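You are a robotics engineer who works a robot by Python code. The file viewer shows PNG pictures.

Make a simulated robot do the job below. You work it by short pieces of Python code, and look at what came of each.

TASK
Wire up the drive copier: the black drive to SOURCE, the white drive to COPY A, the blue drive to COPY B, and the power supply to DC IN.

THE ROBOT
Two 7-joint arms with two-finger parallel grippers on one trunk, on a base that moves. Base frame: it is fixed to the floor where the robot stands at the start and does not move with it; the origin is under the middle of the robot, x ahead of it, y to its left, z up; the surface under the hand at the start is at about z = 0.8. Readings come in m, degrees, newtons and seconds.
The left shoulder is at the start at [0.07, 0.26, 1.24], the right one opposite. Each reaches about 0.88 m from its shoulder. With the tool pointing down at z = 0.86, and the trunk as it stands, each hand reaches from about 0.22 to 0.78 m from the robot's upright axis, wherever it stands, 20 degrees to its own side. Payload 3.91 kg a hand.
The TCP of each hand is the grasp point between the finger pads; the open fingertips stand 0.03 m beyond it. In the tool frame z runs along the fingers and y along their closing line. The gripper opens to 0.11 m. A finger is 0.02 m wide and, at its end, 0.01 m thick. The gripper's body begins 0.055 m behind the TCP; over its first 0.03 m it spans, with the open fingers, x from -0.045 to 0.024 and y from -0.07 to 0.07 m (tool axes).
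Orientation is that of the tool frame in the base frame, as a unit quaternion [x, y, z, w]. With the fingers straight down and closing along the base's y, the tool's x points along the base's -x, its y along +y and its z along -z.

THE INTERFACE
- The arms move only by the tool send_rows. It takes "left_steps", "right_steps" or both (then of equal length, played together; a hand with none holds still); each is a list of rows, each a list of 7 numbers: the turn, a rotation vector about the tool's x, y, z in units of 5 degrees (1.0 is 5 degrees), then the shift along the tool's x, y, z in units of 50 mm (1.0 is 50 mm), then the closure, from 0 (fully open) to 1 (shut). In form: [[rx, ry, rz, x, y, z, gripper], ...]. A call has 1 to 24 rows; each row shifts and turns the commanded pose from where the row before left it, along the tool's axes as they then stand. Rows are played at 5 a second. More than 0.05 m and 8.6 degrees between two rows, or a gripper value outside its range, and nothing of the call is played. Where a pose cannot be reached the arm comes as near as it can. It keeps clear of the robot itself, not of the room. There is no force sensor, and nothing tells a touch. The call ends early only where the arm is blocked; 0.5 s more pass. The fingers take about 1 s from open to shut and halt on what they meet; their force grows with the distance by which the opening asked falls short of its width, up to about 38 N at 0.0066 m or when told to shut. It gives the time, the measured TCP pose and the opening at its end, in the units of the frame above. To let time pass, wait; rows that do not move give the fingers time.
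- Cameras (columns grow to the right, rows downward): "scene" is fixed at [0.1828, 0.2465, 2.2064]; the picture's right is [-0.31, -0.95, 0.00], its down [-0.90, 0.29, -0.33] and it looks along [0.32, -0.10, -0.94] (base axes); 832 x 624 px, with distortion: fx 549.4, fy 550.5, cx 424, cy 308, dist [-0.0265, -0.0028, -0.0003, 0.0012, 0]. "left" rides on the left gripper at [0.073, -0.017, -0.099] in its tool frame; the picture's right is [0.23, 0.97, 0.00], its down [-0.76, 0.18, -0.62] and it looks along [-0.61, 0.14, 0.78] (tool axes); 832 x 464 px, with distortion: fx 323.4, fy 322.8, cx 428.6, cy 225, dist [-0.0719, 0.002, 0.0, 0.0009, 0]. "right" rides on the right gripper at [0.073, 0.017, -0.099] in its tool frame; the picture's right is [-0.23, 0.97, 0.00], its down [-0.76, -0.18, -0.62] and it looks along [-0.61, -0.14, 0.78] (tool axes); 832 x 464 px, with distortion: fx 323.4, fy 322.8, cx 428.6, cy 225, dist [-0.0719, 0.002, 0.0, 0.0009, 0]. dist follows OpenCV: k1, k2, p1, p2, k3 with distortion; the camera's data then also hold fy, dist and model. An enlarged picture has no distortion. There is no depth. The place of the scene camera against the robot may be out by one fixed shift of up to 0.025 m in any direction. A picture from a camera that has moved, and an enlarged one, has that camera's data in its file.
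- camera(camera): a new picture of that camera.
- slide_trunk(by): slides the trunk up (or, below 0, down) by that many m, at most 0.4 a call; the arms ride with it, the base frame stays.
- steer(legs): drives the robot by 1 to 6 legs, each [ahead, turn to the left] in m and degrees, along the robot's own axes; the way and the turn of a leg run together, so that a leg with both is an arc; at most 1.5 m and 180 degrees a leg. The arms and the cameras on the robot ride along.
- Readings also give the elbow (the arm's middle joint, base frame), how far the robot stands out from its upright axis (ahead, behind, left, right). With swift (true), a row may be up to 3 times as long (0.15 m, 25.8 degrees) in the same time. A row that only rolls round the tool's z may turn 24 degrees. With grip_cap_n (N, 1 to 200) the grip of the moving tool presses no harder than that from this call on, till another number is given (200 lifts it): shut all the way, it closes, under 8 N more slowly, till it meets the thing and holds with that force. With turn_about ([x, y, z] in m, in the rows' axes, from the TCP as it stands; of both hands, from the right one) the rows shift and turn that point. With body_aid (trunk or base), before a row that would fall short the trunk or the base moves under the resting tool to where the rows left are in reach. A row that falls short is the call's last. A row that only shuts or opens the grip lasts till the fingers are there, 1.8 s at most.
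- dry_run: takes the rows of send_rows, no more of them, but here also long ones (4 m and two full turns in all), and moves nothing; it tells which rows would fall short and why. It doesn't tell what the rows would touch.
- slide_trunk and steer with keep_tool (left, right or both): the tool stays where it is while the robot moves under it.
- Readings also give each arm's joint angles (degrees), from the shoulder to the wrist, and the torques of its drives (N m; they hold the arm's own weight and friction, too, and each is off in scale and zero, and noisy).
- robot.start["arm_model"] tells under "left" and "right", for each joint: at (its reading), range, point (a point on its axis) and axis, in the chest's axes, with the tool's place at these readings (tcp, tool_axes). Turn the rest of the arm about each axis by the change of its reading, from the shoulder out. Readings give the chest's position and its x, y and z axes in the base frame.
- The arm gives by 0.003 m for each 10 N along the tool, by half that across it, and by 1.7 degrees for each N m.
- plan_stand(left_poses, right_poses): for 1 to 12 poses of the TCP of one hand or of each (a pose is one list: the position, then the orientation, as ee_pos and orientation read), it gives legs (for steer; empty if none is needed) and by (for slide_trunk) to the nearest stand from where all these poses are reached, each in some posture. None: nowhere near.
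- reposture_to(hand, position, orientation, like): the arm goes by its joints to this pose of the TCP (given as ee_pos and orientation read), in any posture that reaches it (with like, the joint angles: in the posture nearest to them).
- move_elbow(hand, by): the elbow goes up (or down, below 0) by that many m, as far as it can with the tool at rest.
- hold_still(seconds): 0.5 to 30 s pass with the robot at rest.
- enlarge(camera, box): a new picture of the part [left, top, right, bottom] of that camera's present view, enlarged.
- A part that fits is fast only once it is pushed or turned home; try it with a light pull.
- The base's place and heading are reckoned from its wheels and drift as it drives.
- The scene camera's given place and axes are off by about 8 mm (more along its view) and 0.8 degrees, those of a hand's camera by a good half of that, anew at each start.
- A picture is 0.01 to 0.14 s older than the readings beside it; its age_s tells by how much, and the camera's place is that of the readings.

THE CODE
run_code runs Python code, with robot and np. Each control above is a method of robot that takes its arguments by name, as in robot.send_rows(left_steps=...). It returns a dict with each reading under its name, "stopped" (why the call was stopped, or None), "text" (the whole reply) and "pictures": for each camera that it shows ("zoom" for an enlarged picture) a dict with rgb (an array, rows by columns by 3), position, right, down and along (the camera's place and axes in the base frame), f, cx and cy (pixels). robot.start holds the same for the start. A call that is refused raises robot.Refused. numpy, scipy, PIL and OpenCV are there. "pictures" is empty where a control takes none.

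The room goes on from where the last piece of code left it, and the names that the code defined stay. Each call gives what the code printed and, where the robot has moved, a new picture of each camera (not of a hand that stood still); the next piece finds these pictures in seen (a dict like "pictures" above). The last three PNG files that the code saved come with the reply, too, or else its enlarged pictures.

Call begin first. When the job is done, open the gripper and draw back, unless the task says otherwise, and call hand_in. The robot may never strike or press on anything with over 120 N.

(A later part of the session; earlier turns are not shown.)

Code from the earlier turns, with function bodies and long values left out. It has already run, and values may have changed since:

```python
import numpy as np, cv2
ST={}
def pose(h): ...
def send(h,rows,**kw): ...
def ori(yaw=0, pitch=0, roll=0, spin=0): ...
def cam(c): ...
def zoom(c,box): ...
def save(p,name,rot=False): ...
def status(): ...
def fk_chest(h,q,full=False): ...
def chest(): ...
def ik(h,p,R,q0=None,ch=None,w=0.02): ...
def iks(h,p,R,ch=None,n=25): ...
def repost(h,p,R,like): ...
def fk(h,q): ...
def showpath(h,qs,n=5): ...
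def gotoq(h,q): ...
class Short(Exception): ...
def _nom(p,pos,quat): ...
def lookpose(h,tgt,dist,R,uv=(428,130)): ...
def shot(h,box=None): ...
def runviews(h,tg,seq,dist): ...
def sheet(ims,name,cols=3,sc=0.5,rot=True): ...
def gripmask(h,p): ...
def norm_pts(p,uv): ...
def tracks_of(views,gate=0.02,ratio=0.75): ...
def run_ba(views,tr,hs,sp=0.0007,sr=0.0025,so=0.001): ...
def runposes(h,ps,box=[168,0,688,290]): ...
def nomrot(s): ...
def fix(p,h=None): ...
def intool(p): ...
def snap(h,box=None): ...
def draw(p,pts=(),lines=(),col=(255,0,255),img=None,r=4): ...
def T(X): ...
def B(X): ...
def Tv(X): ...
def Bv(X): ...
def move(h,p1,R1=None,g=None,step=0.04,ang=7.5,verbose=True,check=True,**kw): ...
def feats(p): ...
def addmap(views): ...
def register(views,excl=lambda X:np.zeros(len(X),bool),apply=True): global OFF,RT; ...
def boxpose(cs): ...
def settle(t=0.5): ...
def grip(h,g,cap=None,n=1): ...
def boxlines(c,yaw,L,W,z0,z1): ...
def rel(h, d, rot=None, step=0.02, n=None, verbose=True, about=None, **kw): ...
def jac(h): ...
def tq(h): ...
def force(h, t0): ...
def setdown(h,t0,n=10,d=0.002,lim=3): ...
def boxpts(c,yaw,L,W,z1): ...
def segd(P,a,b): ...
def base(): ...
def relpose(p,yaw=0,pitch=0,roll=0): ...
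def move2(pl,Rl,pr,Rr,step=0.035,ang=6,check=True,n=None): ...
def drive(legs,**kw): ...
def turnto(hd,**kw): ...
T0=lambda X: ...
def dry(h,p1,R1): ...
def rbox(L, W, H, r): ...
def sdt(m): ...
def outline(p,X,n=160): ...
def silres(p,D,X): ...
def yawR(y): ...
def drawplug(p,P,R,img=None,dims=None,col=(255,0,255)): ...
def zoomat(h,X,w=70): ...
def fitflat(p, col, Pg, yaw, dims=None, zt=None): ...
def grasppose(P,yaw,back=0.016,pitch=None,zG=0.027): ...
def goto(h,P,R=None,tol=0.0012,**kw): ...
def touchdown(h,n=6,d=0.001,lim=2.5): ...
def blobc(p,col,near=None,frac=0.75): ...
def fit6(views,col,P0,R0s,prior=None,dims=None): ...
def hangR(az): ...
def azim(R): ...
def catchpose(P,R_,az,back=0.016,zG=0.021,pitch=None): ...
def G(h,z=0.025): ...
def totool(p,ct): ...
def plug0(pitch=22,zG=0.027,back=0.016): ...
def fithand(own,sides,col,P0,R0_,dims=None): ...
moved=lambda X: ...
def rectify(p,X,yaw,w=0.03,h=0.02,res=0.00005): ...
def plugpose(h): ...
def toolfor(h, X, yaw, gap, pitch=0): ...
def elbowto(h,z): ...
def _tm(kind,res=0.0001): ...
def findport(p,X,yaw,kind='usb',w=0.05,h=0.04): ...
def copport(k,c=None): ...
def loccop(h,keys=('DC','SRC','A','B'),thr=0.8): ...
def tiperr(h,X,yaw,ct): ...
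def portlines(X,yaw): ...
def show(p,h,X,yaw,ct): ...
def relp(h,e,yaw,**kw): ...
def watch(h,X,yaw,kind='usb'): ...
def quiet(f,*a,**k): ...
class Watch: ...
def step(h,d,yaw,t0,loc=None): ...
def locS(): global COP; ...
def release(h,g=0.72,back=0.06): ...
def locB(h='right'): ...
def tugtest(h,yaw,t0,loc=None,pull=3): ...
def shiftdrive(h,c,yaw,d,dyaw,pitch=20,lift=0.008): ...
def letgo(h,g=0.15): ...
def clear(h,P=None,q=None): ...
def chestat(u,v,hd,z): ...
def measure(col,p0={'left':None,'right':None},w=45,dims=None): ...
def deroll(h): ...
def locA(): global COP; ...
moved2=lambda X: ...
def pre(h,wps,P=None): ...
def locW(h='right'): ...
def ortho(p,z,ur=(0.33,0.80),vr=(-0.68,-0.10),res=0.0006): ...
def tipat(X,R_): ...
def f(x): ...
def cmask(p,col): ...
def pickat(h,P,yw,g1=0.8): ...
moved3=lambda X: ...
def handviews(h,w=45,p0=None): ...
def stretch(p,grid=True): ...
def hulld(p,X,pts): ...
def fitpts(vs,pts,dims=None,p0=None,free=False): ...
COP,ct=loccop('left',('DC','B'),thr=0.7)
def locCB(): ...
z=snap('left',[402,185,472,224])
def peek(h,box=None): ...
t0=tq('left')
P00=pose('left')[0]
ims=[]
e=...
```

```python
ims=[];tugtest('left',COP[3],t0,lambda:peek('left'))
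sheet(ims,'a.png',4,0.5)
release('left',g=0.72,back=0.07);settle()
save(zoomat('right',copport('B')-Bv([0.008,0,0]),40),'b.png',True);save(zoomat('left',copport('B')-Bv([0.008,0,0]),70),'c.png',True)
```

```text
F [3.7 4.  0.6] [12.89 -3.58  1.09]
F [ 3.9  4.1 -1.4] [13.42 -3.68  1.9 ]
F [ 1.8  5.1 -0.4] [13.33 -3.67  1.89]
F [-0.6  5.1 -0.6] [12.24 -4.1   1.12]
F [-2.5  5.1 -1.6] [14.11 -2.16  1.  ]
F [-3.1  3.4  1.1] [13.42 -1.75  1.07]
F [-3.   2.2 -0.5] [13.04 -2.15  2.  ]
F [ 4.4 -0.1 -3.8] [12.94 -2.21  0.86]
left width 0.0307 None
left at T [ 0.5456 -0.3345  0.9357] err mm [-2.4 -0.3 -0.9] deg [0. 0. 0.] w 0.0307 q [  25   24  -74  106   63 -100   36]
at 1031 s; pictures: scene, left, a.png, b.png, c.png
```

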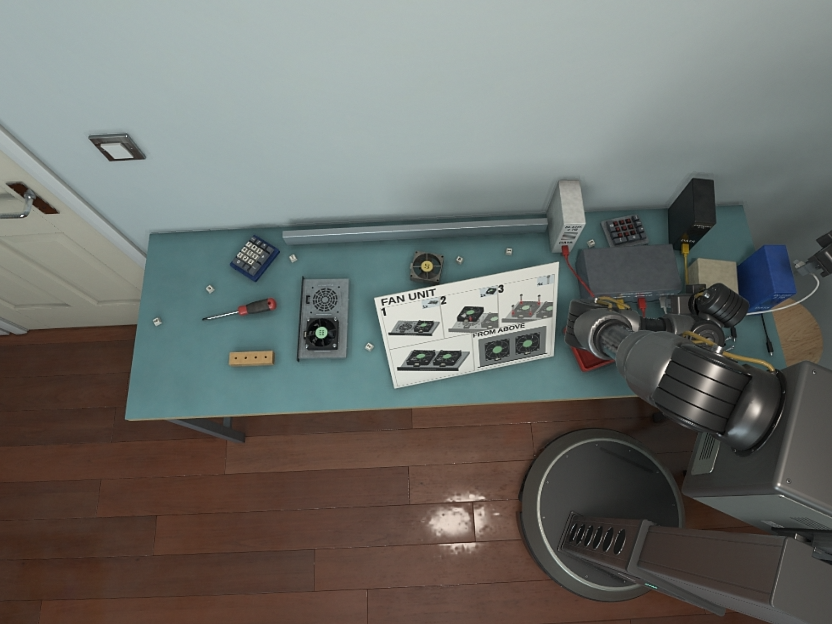

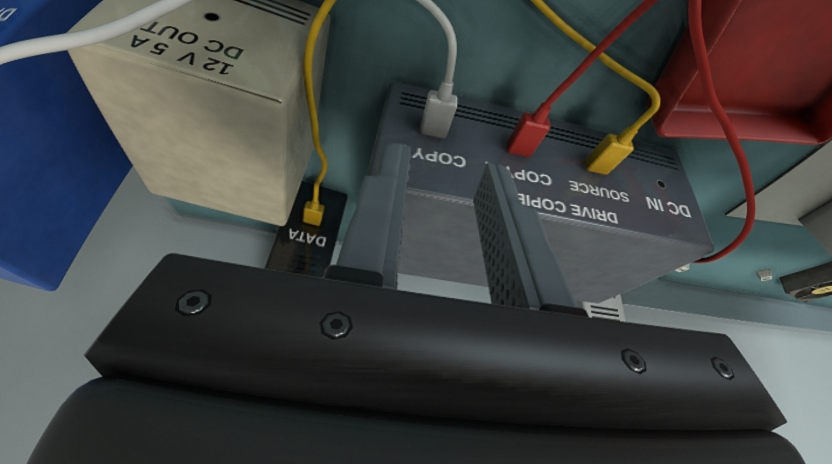

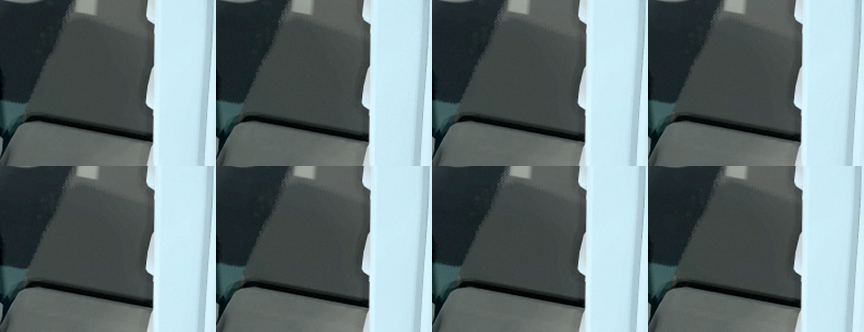

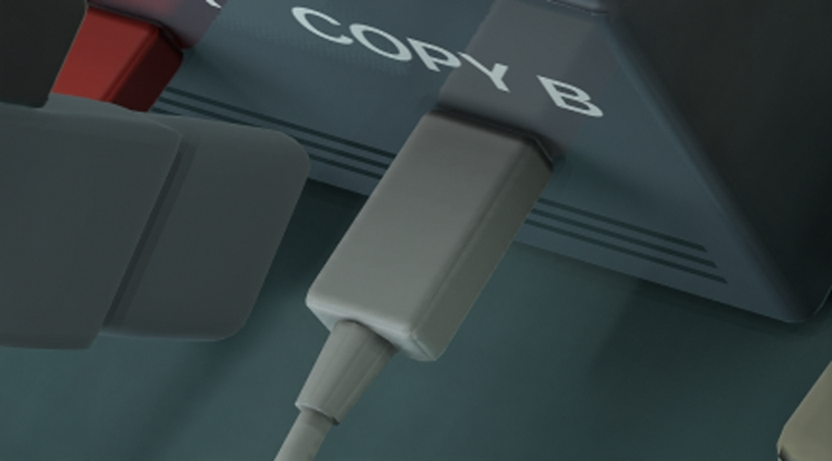

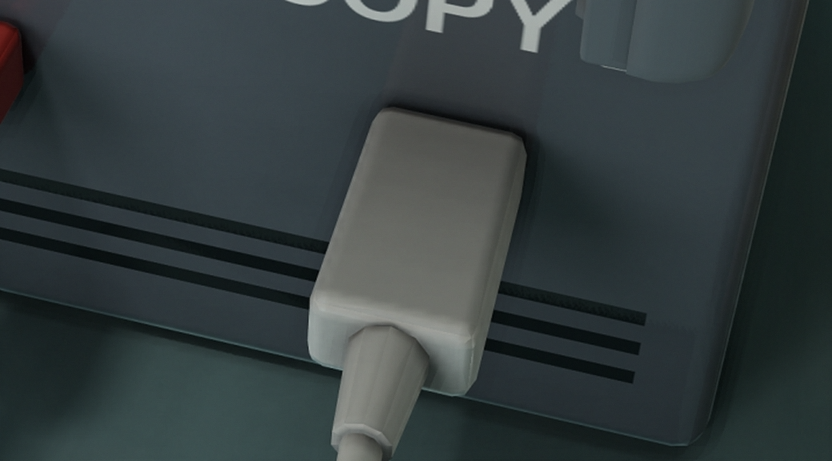

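```python
move('left',B([0.56,-0.31,0.99]),ori(-10,35),step=0.02,ang=5);print(clear('left'))
move('left',B([0.57,-0.32,1.04]),ori(-53,42),step=0.02,ang=5);print(clear('left'),T(ST['left_elbow']))
elbowto('left',1.38);print(clear('left'))
print(dry('left',B([0.62,-0.30,1.05]),ori(-100,15)))
```

```text
left at T [ 0.558  -0.3094  0.9895] err mm [-2.   0.6 -0.5] deg [ 0.4 -0.1  0.1] w 0.0307 q [  43   36 -100  121   51  -96   62]
{'upper': 79, 'fore': 94, 'wrist': 227, 'body': 216, 'cam': 286, 'fing': 257}
left at T [ 0.5653 -0.3167  1.0221] err mm [ -4.7   3.3 -17.9] deg [ 1.7  1.3 13.9] w 0.0307 q [ -2  -8 -14 127  63 -82 -65]
{'upper': 279, 'fore': 288, 'wrist': 237, 'body': 202, 'cam': 233, 'fing': 255} [ 0.2395 -0.1506  1.0479]
left elbow [ 0.2387 -0.1482  1.0477] [ -2  -8 -14 127  63 -81 -65] None
{'upper': 278, 'fore': 287, 'wrist': 236, 'body': 202, 'cam': 232, 'fing': 255}
left hand would fall short: row 7, 8, 9 (row 7: joint 6 at its end (1 is at the shoulder); short by 0.006 m and 6.0 degrees; another posture of the arm reaches the last pose; with body_aid the robot looks for a place from which the rows are in reach)
at 1035 s; pictures: scene, left
```

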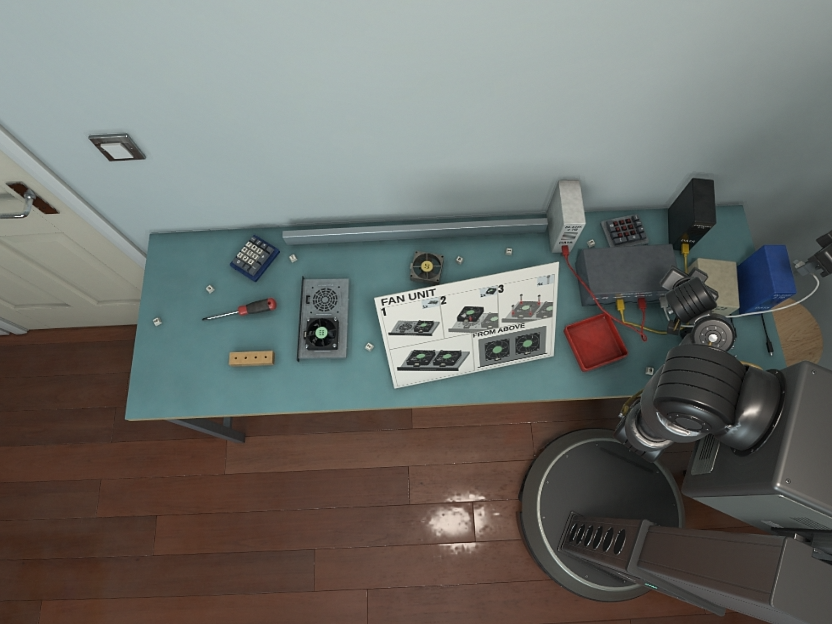

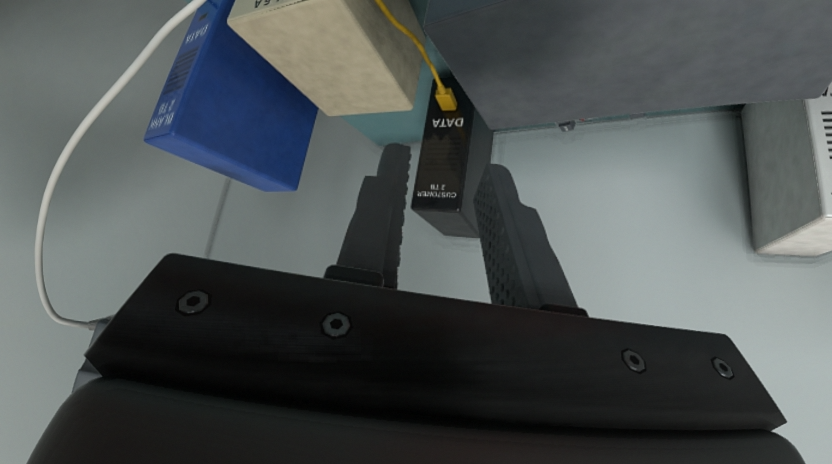

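```python
CAB=np.array([[0.55,-0.335,0.845]+t*(np.array([0.51,-0.56,1.09])-[0.55,-0.335,0.845]) for t in np.linspace(0,1,12)])
RH=np.array([[0.55,-0.54,z] for z in(1.1,1.15,1.2,1.25,1.3)])
q0=np.array(ST['left_joint angles'])
for P,R_ in(([0.60,-0.22,1.14],ori(-70,25)),([0.62,-0.25,1.12],ori(-100,15))):
    q1,e,m,pts=ik('left',B(P),R_,np.array([90,40,-105,110,-55,-10,100.]),w=0.1);print('target',q1.round(),e,m)
    for t in np.linspace(0,1,7):
        q=q0*(1-t)+q1*t;Pt,Rt,pts=fk('left',q)
        print(T(Pt).round(2),Tv(Rt[:,2]).round(1),'elb',T(pts[3]).round(2),'card',min(clear('left',q=q).values()),'cable',min(clear('left',CAB,q).values()),'right',min(clear('left',RH,q).values()))
```

```text
target [ 89.  66. -98. 132. -59. -16. 109.] 0.0005477899933952726 12.223347276631955
[ 0.56 -0.32  1.02] [ 0.5 -0.4 -0.8] elb [ 0.24 -0.15  1.05] card 202 cable 93 right 168
[ 0.64 -0.4   1.18] [ 0.7 -0.5 -0.4] elb [ 0.36 -0.13  1.06] card 183 cable 158 right 99
[ 0.62 -0.47  1.3 ] [ 0.7 -0.7 -0.1] elb [ 0.47 -0.1   1.11] card 114 cable 182 right 56
[ 0.56 -0.51  1.32] [ 0.4 -0.9 -0. ] elb [ 0.55 -0.06  1.18] card 86 cable 184 right 0
[ 0.54 -0.49  1.26] [ 0.2 -0.9 -0.3] elb [ 0.59 -0.01  1.27] card 147 cable 145 right 24
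[ 0.57 -0.38  1.18] [ 0.1 -0.8 -0.6] elb [0.6  0.05 1.35] card 229 cable 160 right 129
[ 0.6  -0.22  1.14] [ 0.1 -0.4 -0.9] elb [0.57 0.12 1.41] card 153 cable 250 right 277
target [  95.   54. -108.  116.  -62.   -1.   80.] 0.00019268554449012758 22.383946154216744
[ 0.56 -0.32  1.02] [ 0.5 -0.4 -0.8] elb [ 0.24 -0.15  1.05] card 202 cable 93 right 168
[ 0.64 -0.42  1.18] [ 0.7 -0.5 -0.4] elb [ 0.36 -0.15  1.06] card 192 cable 142 right 76
[ 0.6  -0.52  1.3 ] [ 0.6 -0.8 -0. ] elb [ 0.46 -0.13  1.11] card 133 cable 159 right 23
[ 0.53 -0.57  1.31] [ 0.3 -1.   0. ] elb [ 0.55 -0.11  1.19] card 108 cable 149 right 15
[ 0.51 -0.55  1.23] [-0.  -1.  -0.3] elb [ 0.6  -0.07  1.28] card 158 cable 104 right 11
[ 0.56 -0.43  1.15] [-0.1 -0.7 -0.7] elb [ 0.62 -0.02  1.36] card 237 cable 105 right 74
[ 0.62 -0.25  1.12] [-0.  -0.3 -1. ] elb [0.61 0.04 1.43] card 157 cable 228 right 268
at 1035 s; pictures: none, as the robot has not moved
```

```python
def chk(h,q0,q1,n=6):
    for t in np.linspace(0,1,n+1):
        q=q0*(1-t)+q1*t;Pt,Rt,pts=fk(h,q)
        print(T(Pt).round(2),Tv(Rt[:,2]).round(1),'elb',T(pts[3]).round(2),'card',min(clear(h,q=q).values()),'cable',min(clear(h,CAB,q).values()),'right',min(clear(h,RH,q).values()))
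q1,e,m,pts=ik('left',B([0.56,-0.29,1.03]),ori(-53,42),np.array([54,52,-96,130,-18,-59,93.]),w=0.001);print(q1.round(),e,m);chk('left',q0,q1)
q2,e,m,pts=ik('left',B([0.55,-0.28,1.02]),ori(-45,45),np.array([10,40,-50,125,0,-60,45.]),w=0.001);print(q2.round(),e,m);chk('left',q0,q2)
```

```text
[ 45.  58. -85. 129. -17. -54.  85.] 1.2501792604378178e-05 14.528342688684859
[ 0.56 -0.32  1.02] [ 0.5 -0.4 -0.8] elb [ 0.24 -0.15  1.05] card 202 cable 93 right 168
[ 0.61 -0.36  1.1 ] [ 0.6 -0.5 -0.6] elb [ 0.31 -0.11  1.05] card 207 cable 129 right 123
[ 0.61 -0.41  1.15] [ 0.7 -0.6 -0.5] elb [ 0.38 -0.08  1.07] card 147 cable 135 right 90
[ 0.59 -0.43  1.16] [ 0.6 -0.7 -0.4] elb [ 0.45 -0.04  1.1 ] card 103 cable 119 right 73
[ 0.57 -0.43  1.13] [ 0.5 -0.7 -0.4] elb [0.5  0.01 1.15] card 80 cable 93 right 73
[ 0.56 -0.38  1.08] [ 0.5 -0.7 -0.6] elb [0.53 0.05 1.2 ] card 97 cable 87 right 120
[ 0.56 -0.29  1.03] [ 0.4 -0.5 -0.7] elb [0.54 0.1  1.26] card 140 cable 118 right 212
[  7.  49. -45. 131. -12. -61.  61.] 3.4663060781002995e-07 13.304610814383665
[ 0.56 -0.32  1.02] [ 0.5 -0.4 -0.8] elb [ 0.24 -0.15  1.05] card 202 cable 93 right 168
[ 0.6  -0.31  1.05] [ 0.6 -0.4 -0.7] elb [ 0.27 -0.1   1.04] card 202 cable 123 right 165
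[ 0.61 -0.32  1.07] [ 0.7 -0.4 -0.6] elb [ 0.31 -0.05  1.05] card 196 cable 141 right 161
[ 0.61 -0.33  1.08] [ 0.7 -0.4 -0.6] elb [ 0.34 -0.    1.06] card 168 cable 142 right 156
[ 0.6  -0.33  1.07] [ 0.7 -0.5 -0.6] elb [0.38 0.04 1.09] card 147 cable 130 right 161
[ 0.57 -0.32  1.05] [ 0.6 -0.5 -0.6] elb [0.4  0.08 1.12] card 135 cable 116 right 181
[ 0.55 -0.28  1.02] [ 0.5 -0.5 -0.7] elb [0.43 0.12 1.16] card 131 cable 116 right 218
at 1035 s; pictures: none, as the robot has not moved
```

```python
repost('left',B([0.55,-0.28,1.02]),ori(-45,45),q2);print(ST['left_joint angles'],clear('left'))
elbowto('left',1.36);print(clear('left'))
print(dry('left',B([0.60,-0.28,1.06]),ori(-100,15)))
```

```text
None
[4.9, 48.2, -43.0, 130.8, -10.8, -61.3, 58.9] {'upper': 134, 'fore': 146, 'wrist': 157, 'body': 162, 'cam': 190, 'fing': 217}
left elbow [0.5708 0.0613 1.2813] [  59   52 -124  130   36  -61   64] None
{'upper': 156, 'fore': 134, 'wrist': 155, 'body': 162, 'cam': 189, 'fing': 216}
every row is in reach
at 1041 s; pictures: scene, left
```

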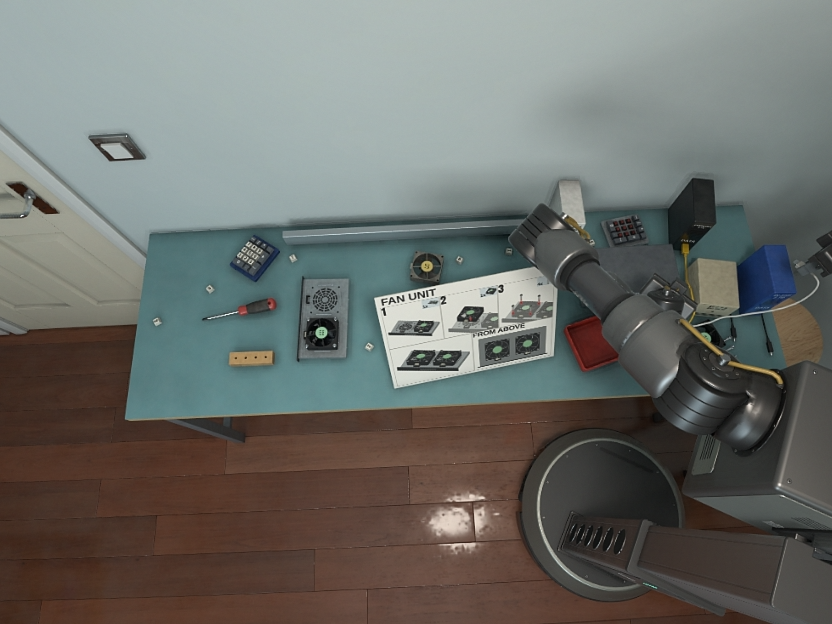

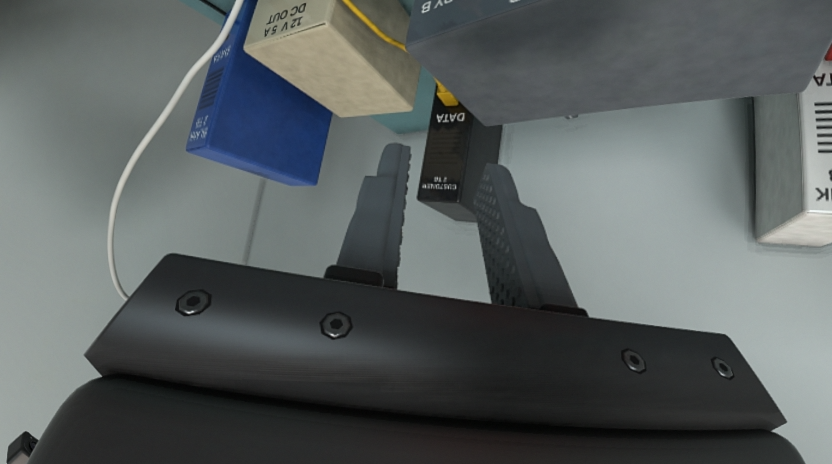

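```python
move('left',B([0.60,-0.28,1.06]),ori(-100,15),step=0.02,ang=5);print(clear('left'),T(ST['left_elbow']))
save(snap('left'),'a.png',True)
for P,R_ in(([0.66,-0.50,1.10],ori(25,22)),([0.68,-0.50,1.04],ori(25,25)),([0.66,-0.51,1.0],ori(20,25))): print(dry('right',B(P),R_)[:200])
```

```text
left at T [ 0.6022 -0.2819  1.0594] err mm [ 2.2 -1.9 -0.6] deg [ 0.   0.3 -0.1] w 0.0307 q [  96   44 -124  114  -46   -6   83]
{'upper': 306, 'fore': 273, 'wrist': 220, 'body': 230, 'cam': 147, 'fing': 247} [ 0.626  -0.0083  1.4324]
every row is in reach
every row is in reach
every row is in reach
at 1044 s; pictures: scene, left, a.png
```

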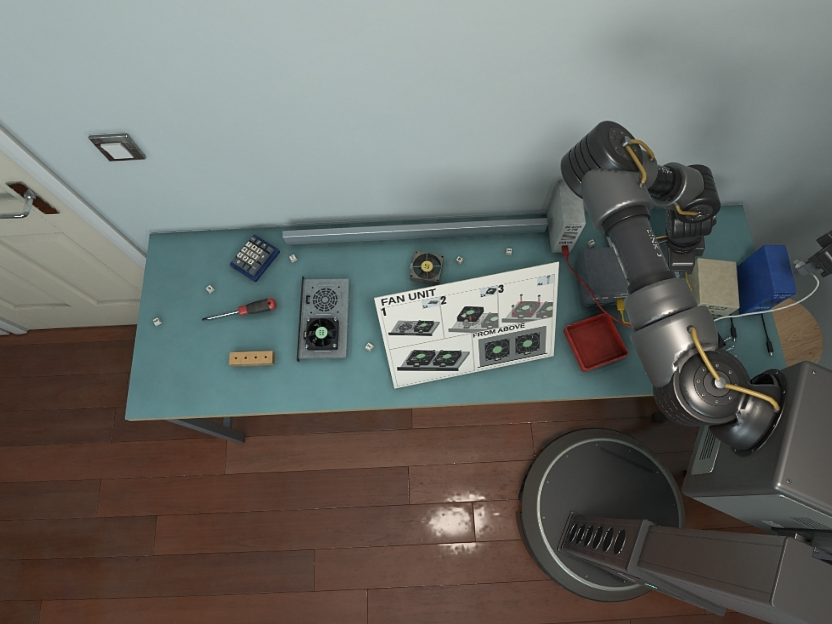

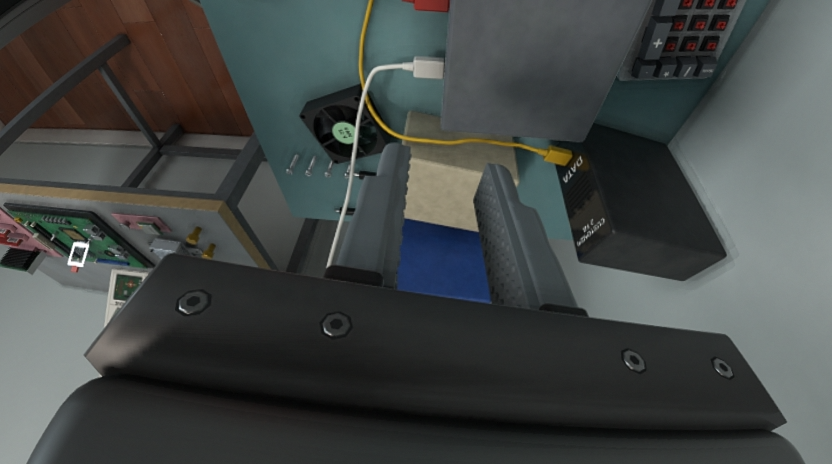

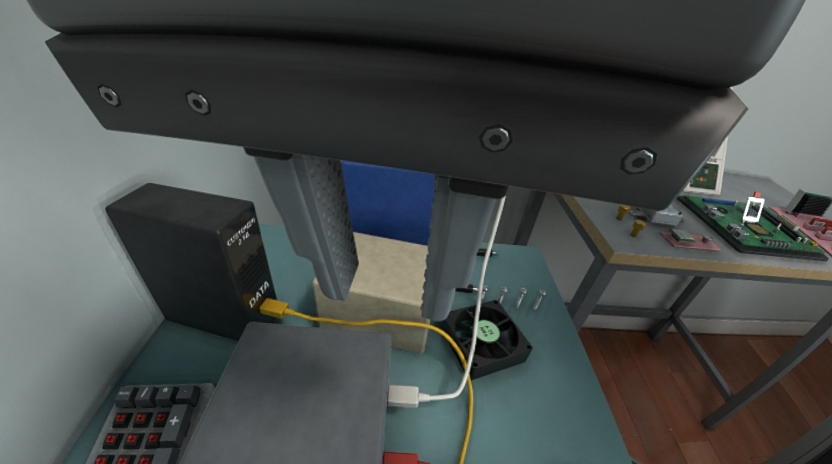

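```python
grip('left',0.0)
move2(B([0.59,-0.30,1.06]),ori(-103,3),B([0.66,-0.52,1.13]),ori(5,35),step=0.015,ang=4);settle()
save(snap('left'),'a.png',True)
move('right',B([0.70,-0.51,1.10]),ori(0,42),step=0.012,ang=4);settle();print(T(ST['right_elbow']))
save(snap('left'),'b.png',True)
```

```text
left width 0.1098 None
left at T [ 0.5915 -0.2988  1.0597] err [ 1.5  1.2 -0.3] w 0.1098 q [  97   33 -125  112  -56   -6   91] elb [ 0.63 -0.09  1.45]
right at T [ 0.6602 -0.52    1.1296] err [ 0.2  0.  -0.4] w 0.0158 q [  87    0 -101   76  -51  -23  127] elb [ 0.35 -0.71  1.4 ]
right at T [ 0.701  -0.5098  1.1015] err mm [1.  0.2 1.5] deg [-0.3  0.3  0.1] w 0.0158 q [  82   -5 -104   66  -42  -29  123]
[ 0.3592 -0.6709  1.3675]
at 1051 s; pictures: scene, right, left, a.png, b.png
```

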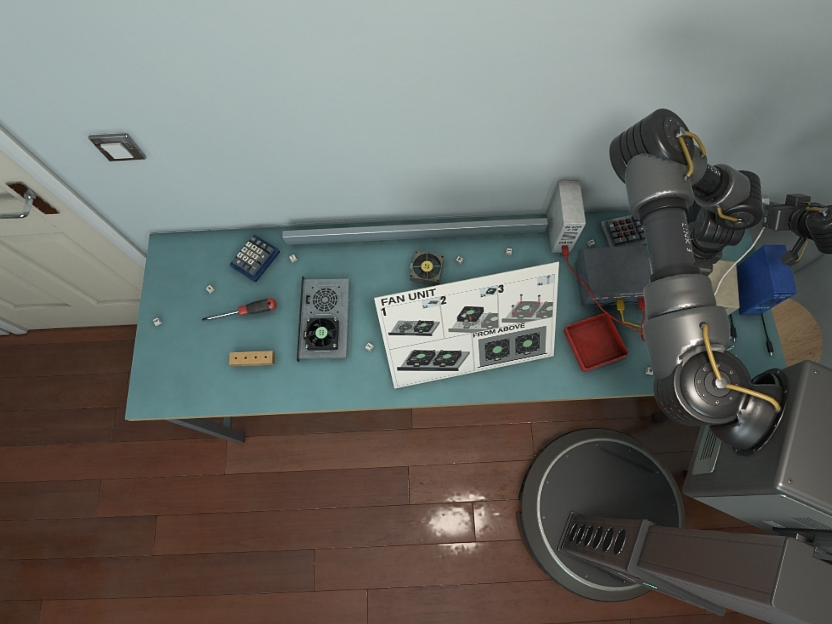

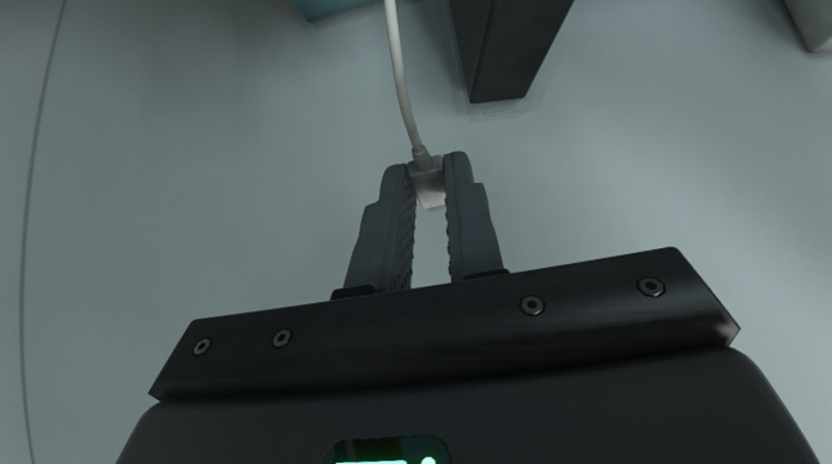

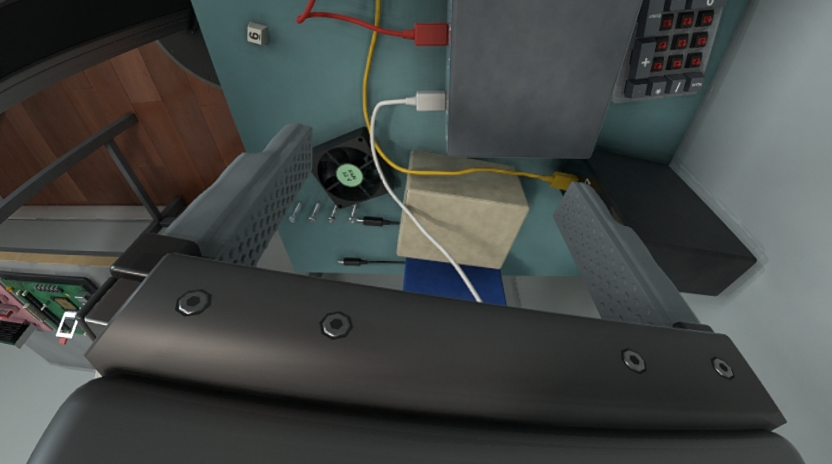

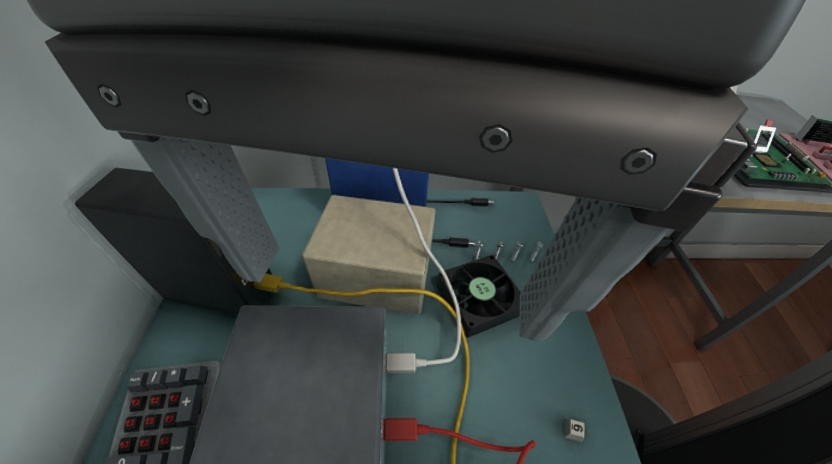

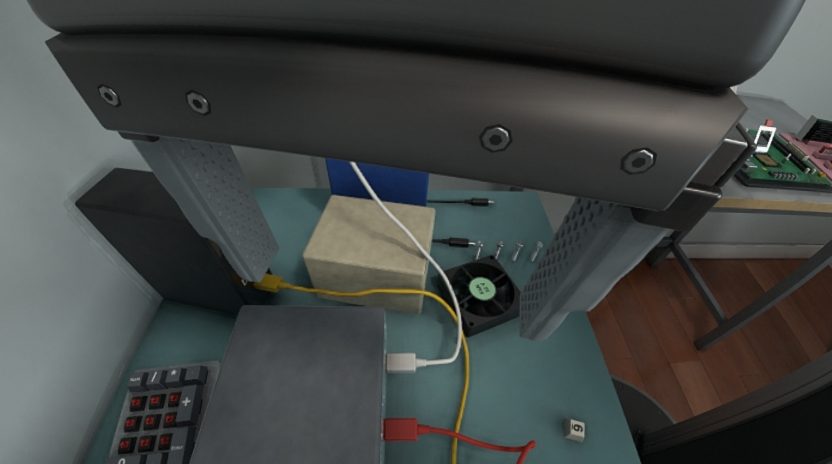

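```python
move('left',B([0.58,-0.20,1.08]),ori(-103,8),step=0.02);print(clear('left'))
t0=tq('right')
move('right',B([0.715,-0.46,1.11]),ori(0,45),step=0.012,ang=4);settle()
print(dry('right',B([0.72,-0.41,1.125]),ori(0,50))[:200])
save(snap('left'),'a.png',True)
```

```text
left at T [ 0.578  -0.199   1.0798] err mm [-2.   1.  -0.2] deg [-0.3  0.  -0.1] w 0.1098 q [  98   54 -123  124  -57  -10   80]
{'upper': 318, 'fore': 270, 'wrist': 180, 'body': 169, 'cam': 113, 'fing': 177}
right at T [ 0.7145 -0.4598  1.11  ] err mm [-0.5  0.2  0. ] deg [-0.  -0.  -0.2] w 0.0158 q [  81  -10 -102   62  -40  -32  123]
every row is in reach
at 1054 s; pictures: scene, right, left, a.png
```

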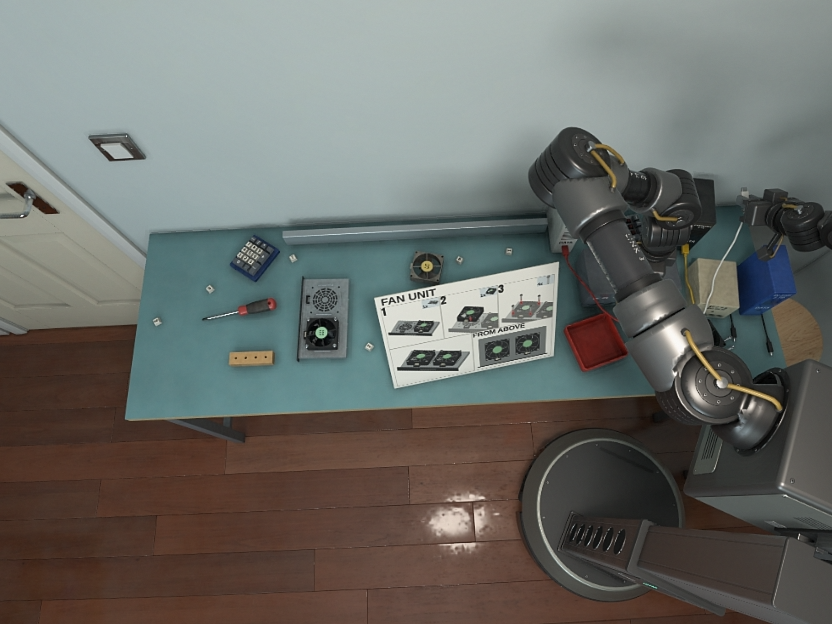

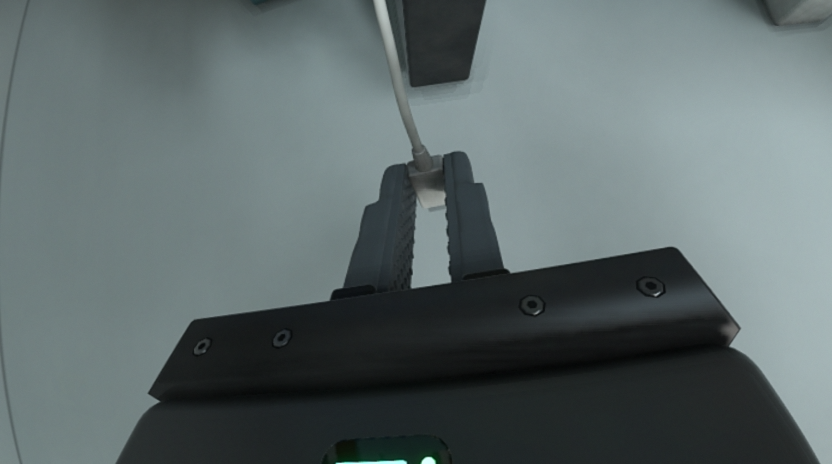

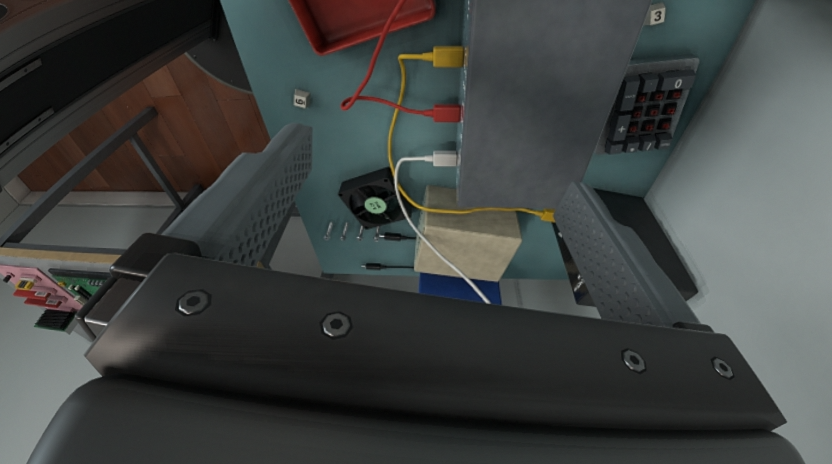

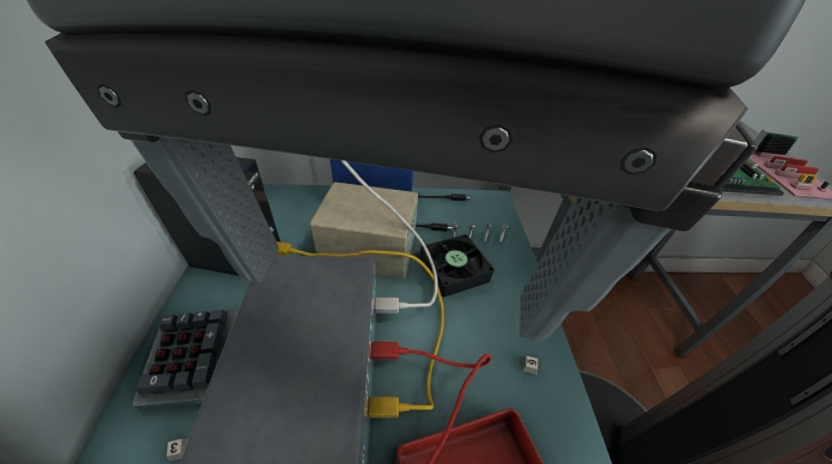

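```python
move('right',B([0.72,-0.40,1.125]),ori(0,50),step=0.012,ang=4);settle()
t0=tq('right');rel('right',[0.006,0,0.008],n=2);settle();print(force('right',t0).round(1))
save(zoomat('left',B([0.57,-0.40,0.88]),150),'a.png',True);save(zoom('scene',[650,190,800,360]),'b.png')
```

```text
right at T [ 0.7215 -0.3993  1.125 ] err mm [1.5 0.7 0. ] deg [ 0.2  0.2 -0.2] w 0.0158 q [  79  -16 -102   60  -38  -39  123]
right at T [ 0.7239 -0.3999  1.1325] moved mm [ 2.5 -0.5  7.5] w 0.0158
[-0.1 -0.2  0.2]
at 1058 s; pictures: scene, right, a.png, b.png
```

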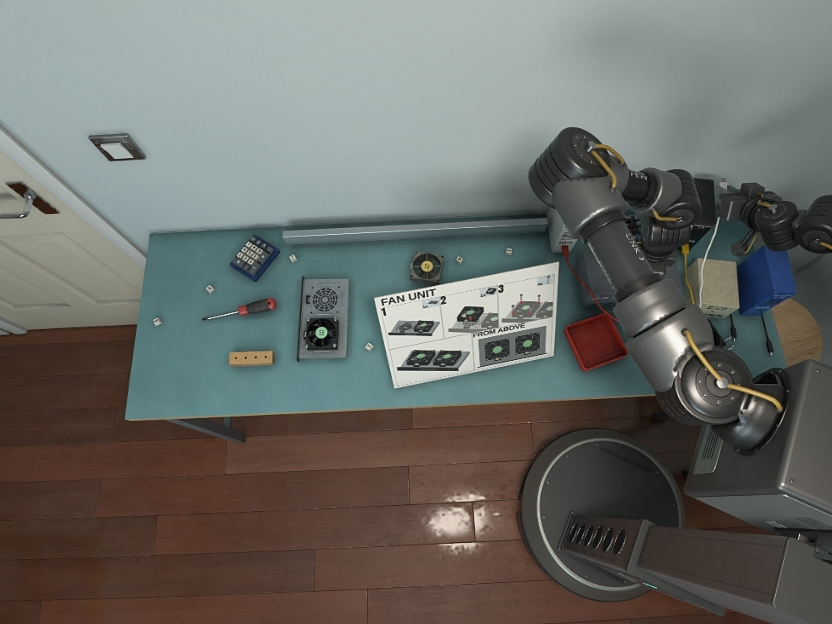

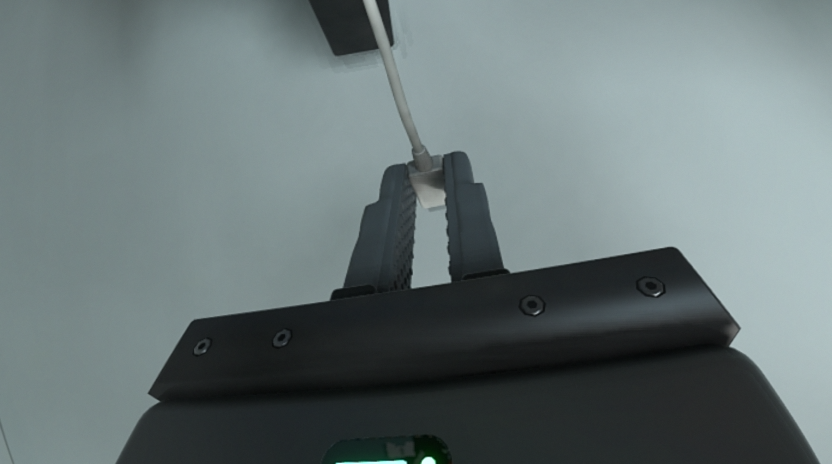

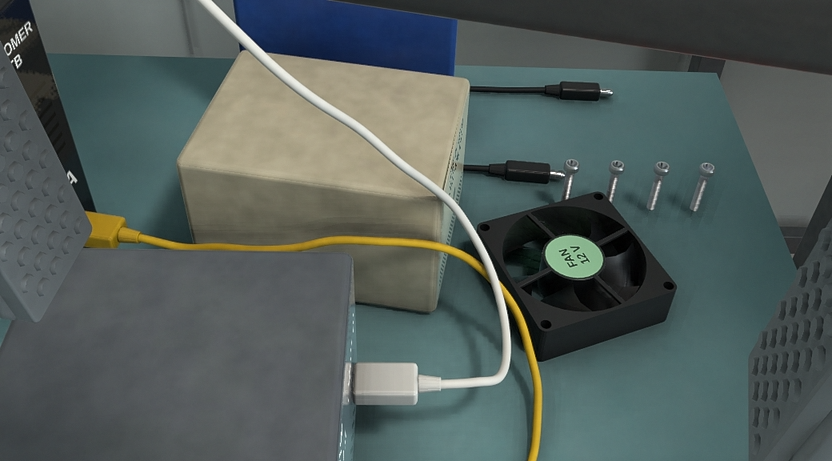

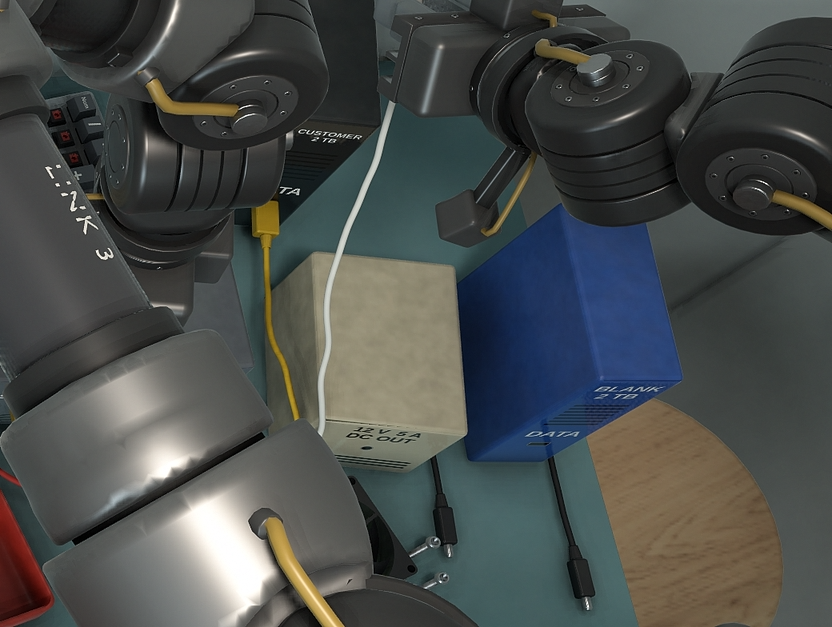

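```python
for P,R_ in(([0.745,-0.45,1.07],ori(0,50)),([0.735,-0.50,1.02],ori(0,48))):
    print(dry('right',B(P),R_)[:100]);move('right',B(P),R_,step=0.012,ang=4)
settle();print(T(ST['right_elbow']))
save(zoomat('left',B([0.57,-0.43,0.88]),150),'a.png',True);save(zoom('scene',[650,190,800,360]),'b.png')
```

```text
every row is in reach
right at T [ 0.7473 -0.4512  1.0693] err mm [ 2.3 -1.2 -0.7] deg [-0.  -0.3 -0. ] w 0.0158 q [  74  -16 -107   48  -26  -30  113]
every row is in reach
right at T [ 0.7343 -0.498   1.0207] err mm [-0.7  2.   0.7] deg [ 0.2 -0.   0.1] w 0.0158 q [  72  -11 -108   48  -22  -26  110]
[ 0.357  -0.625   1.2921]
at 1062 s; pictures: scene, right, a.png, b.png
```

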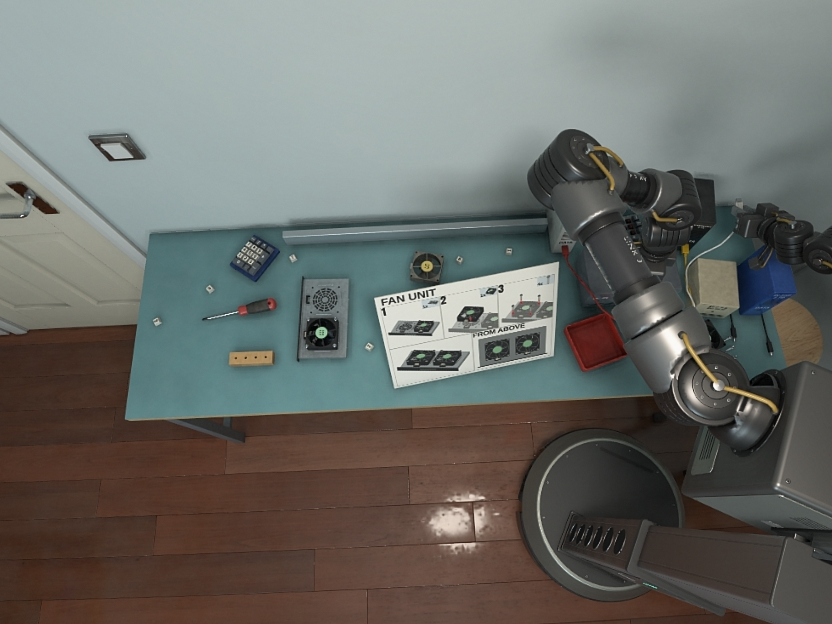

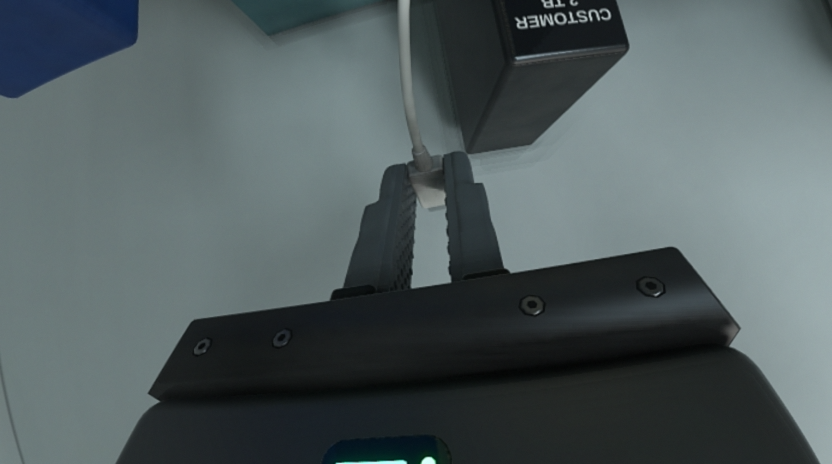

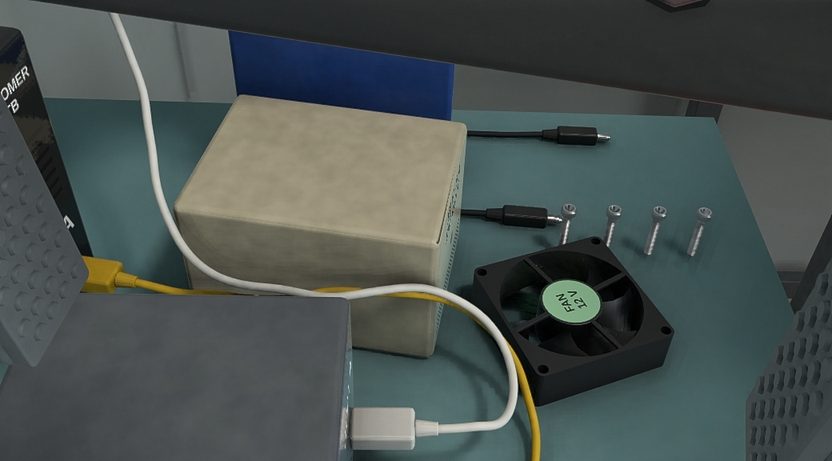

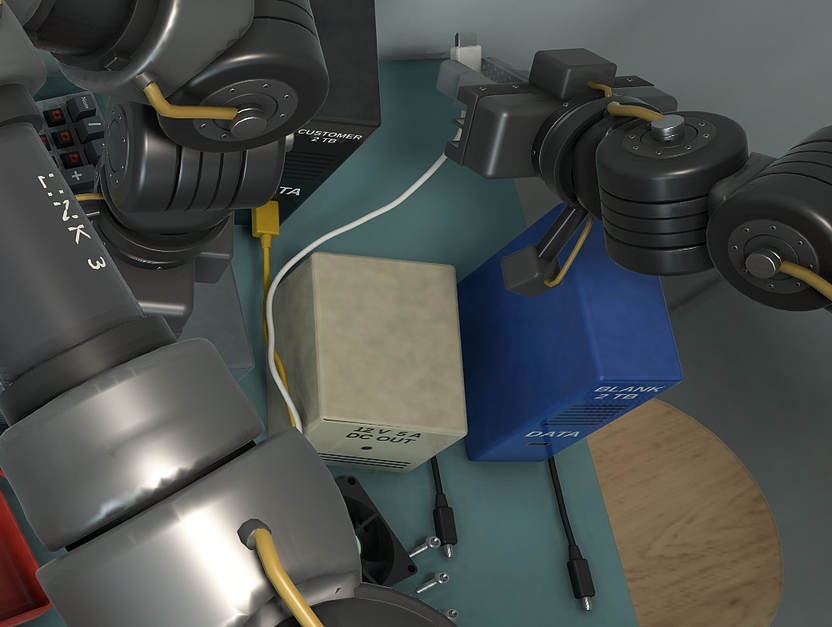

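```python
move('right',B([0.69,-0.49,1.06]),ori(0,45),step=0.012,ang=4)
move('right',B([0.63,-0.52,1.05]),ori(-2,40),step=0.012,ang=4);settle()
save(zoomat('left',B([0.57,-0.43,0.88]),150),'a.png',True)
move('right',B([0.575,-0.545,1.03]),ori(-4,33),step=0.012,ang=4);settle();print(T(ST['right_elbow']))
save(zoomat('left',B([0.57,-0.43,0.88]),150),'b.png',True);save(zoom('scene',[670,220,800,370]),'c.png')
```

```text
right at T [ 0.6916 -0.49    1.06  ] err mm [1.6 0.  0. ] deg [ 0.2 -0.1  0.2] w 0.0158 q [  76   -4 -104   68  -34  -36  118]
right at T [ 0.6295 -0.5204  1.0501] err mm [-0.5 -0.4  0.1] deg [ 0.   0.1 -0.3] w 0.0158 q [  76    3 -101   82  -44  -41  127]
right at T [ 0.575  -0.5458  1.0312] err mm [-0.  -0.8  1.2] deg [0.2 0.2 0. ] w 0.0158 q [  75    8 -100   89  -54  -41  135]
[ 0.3181 -0.7425  1.3173]
at 1068 s; pictures: scene, right, a.png, b.png, c.png
```

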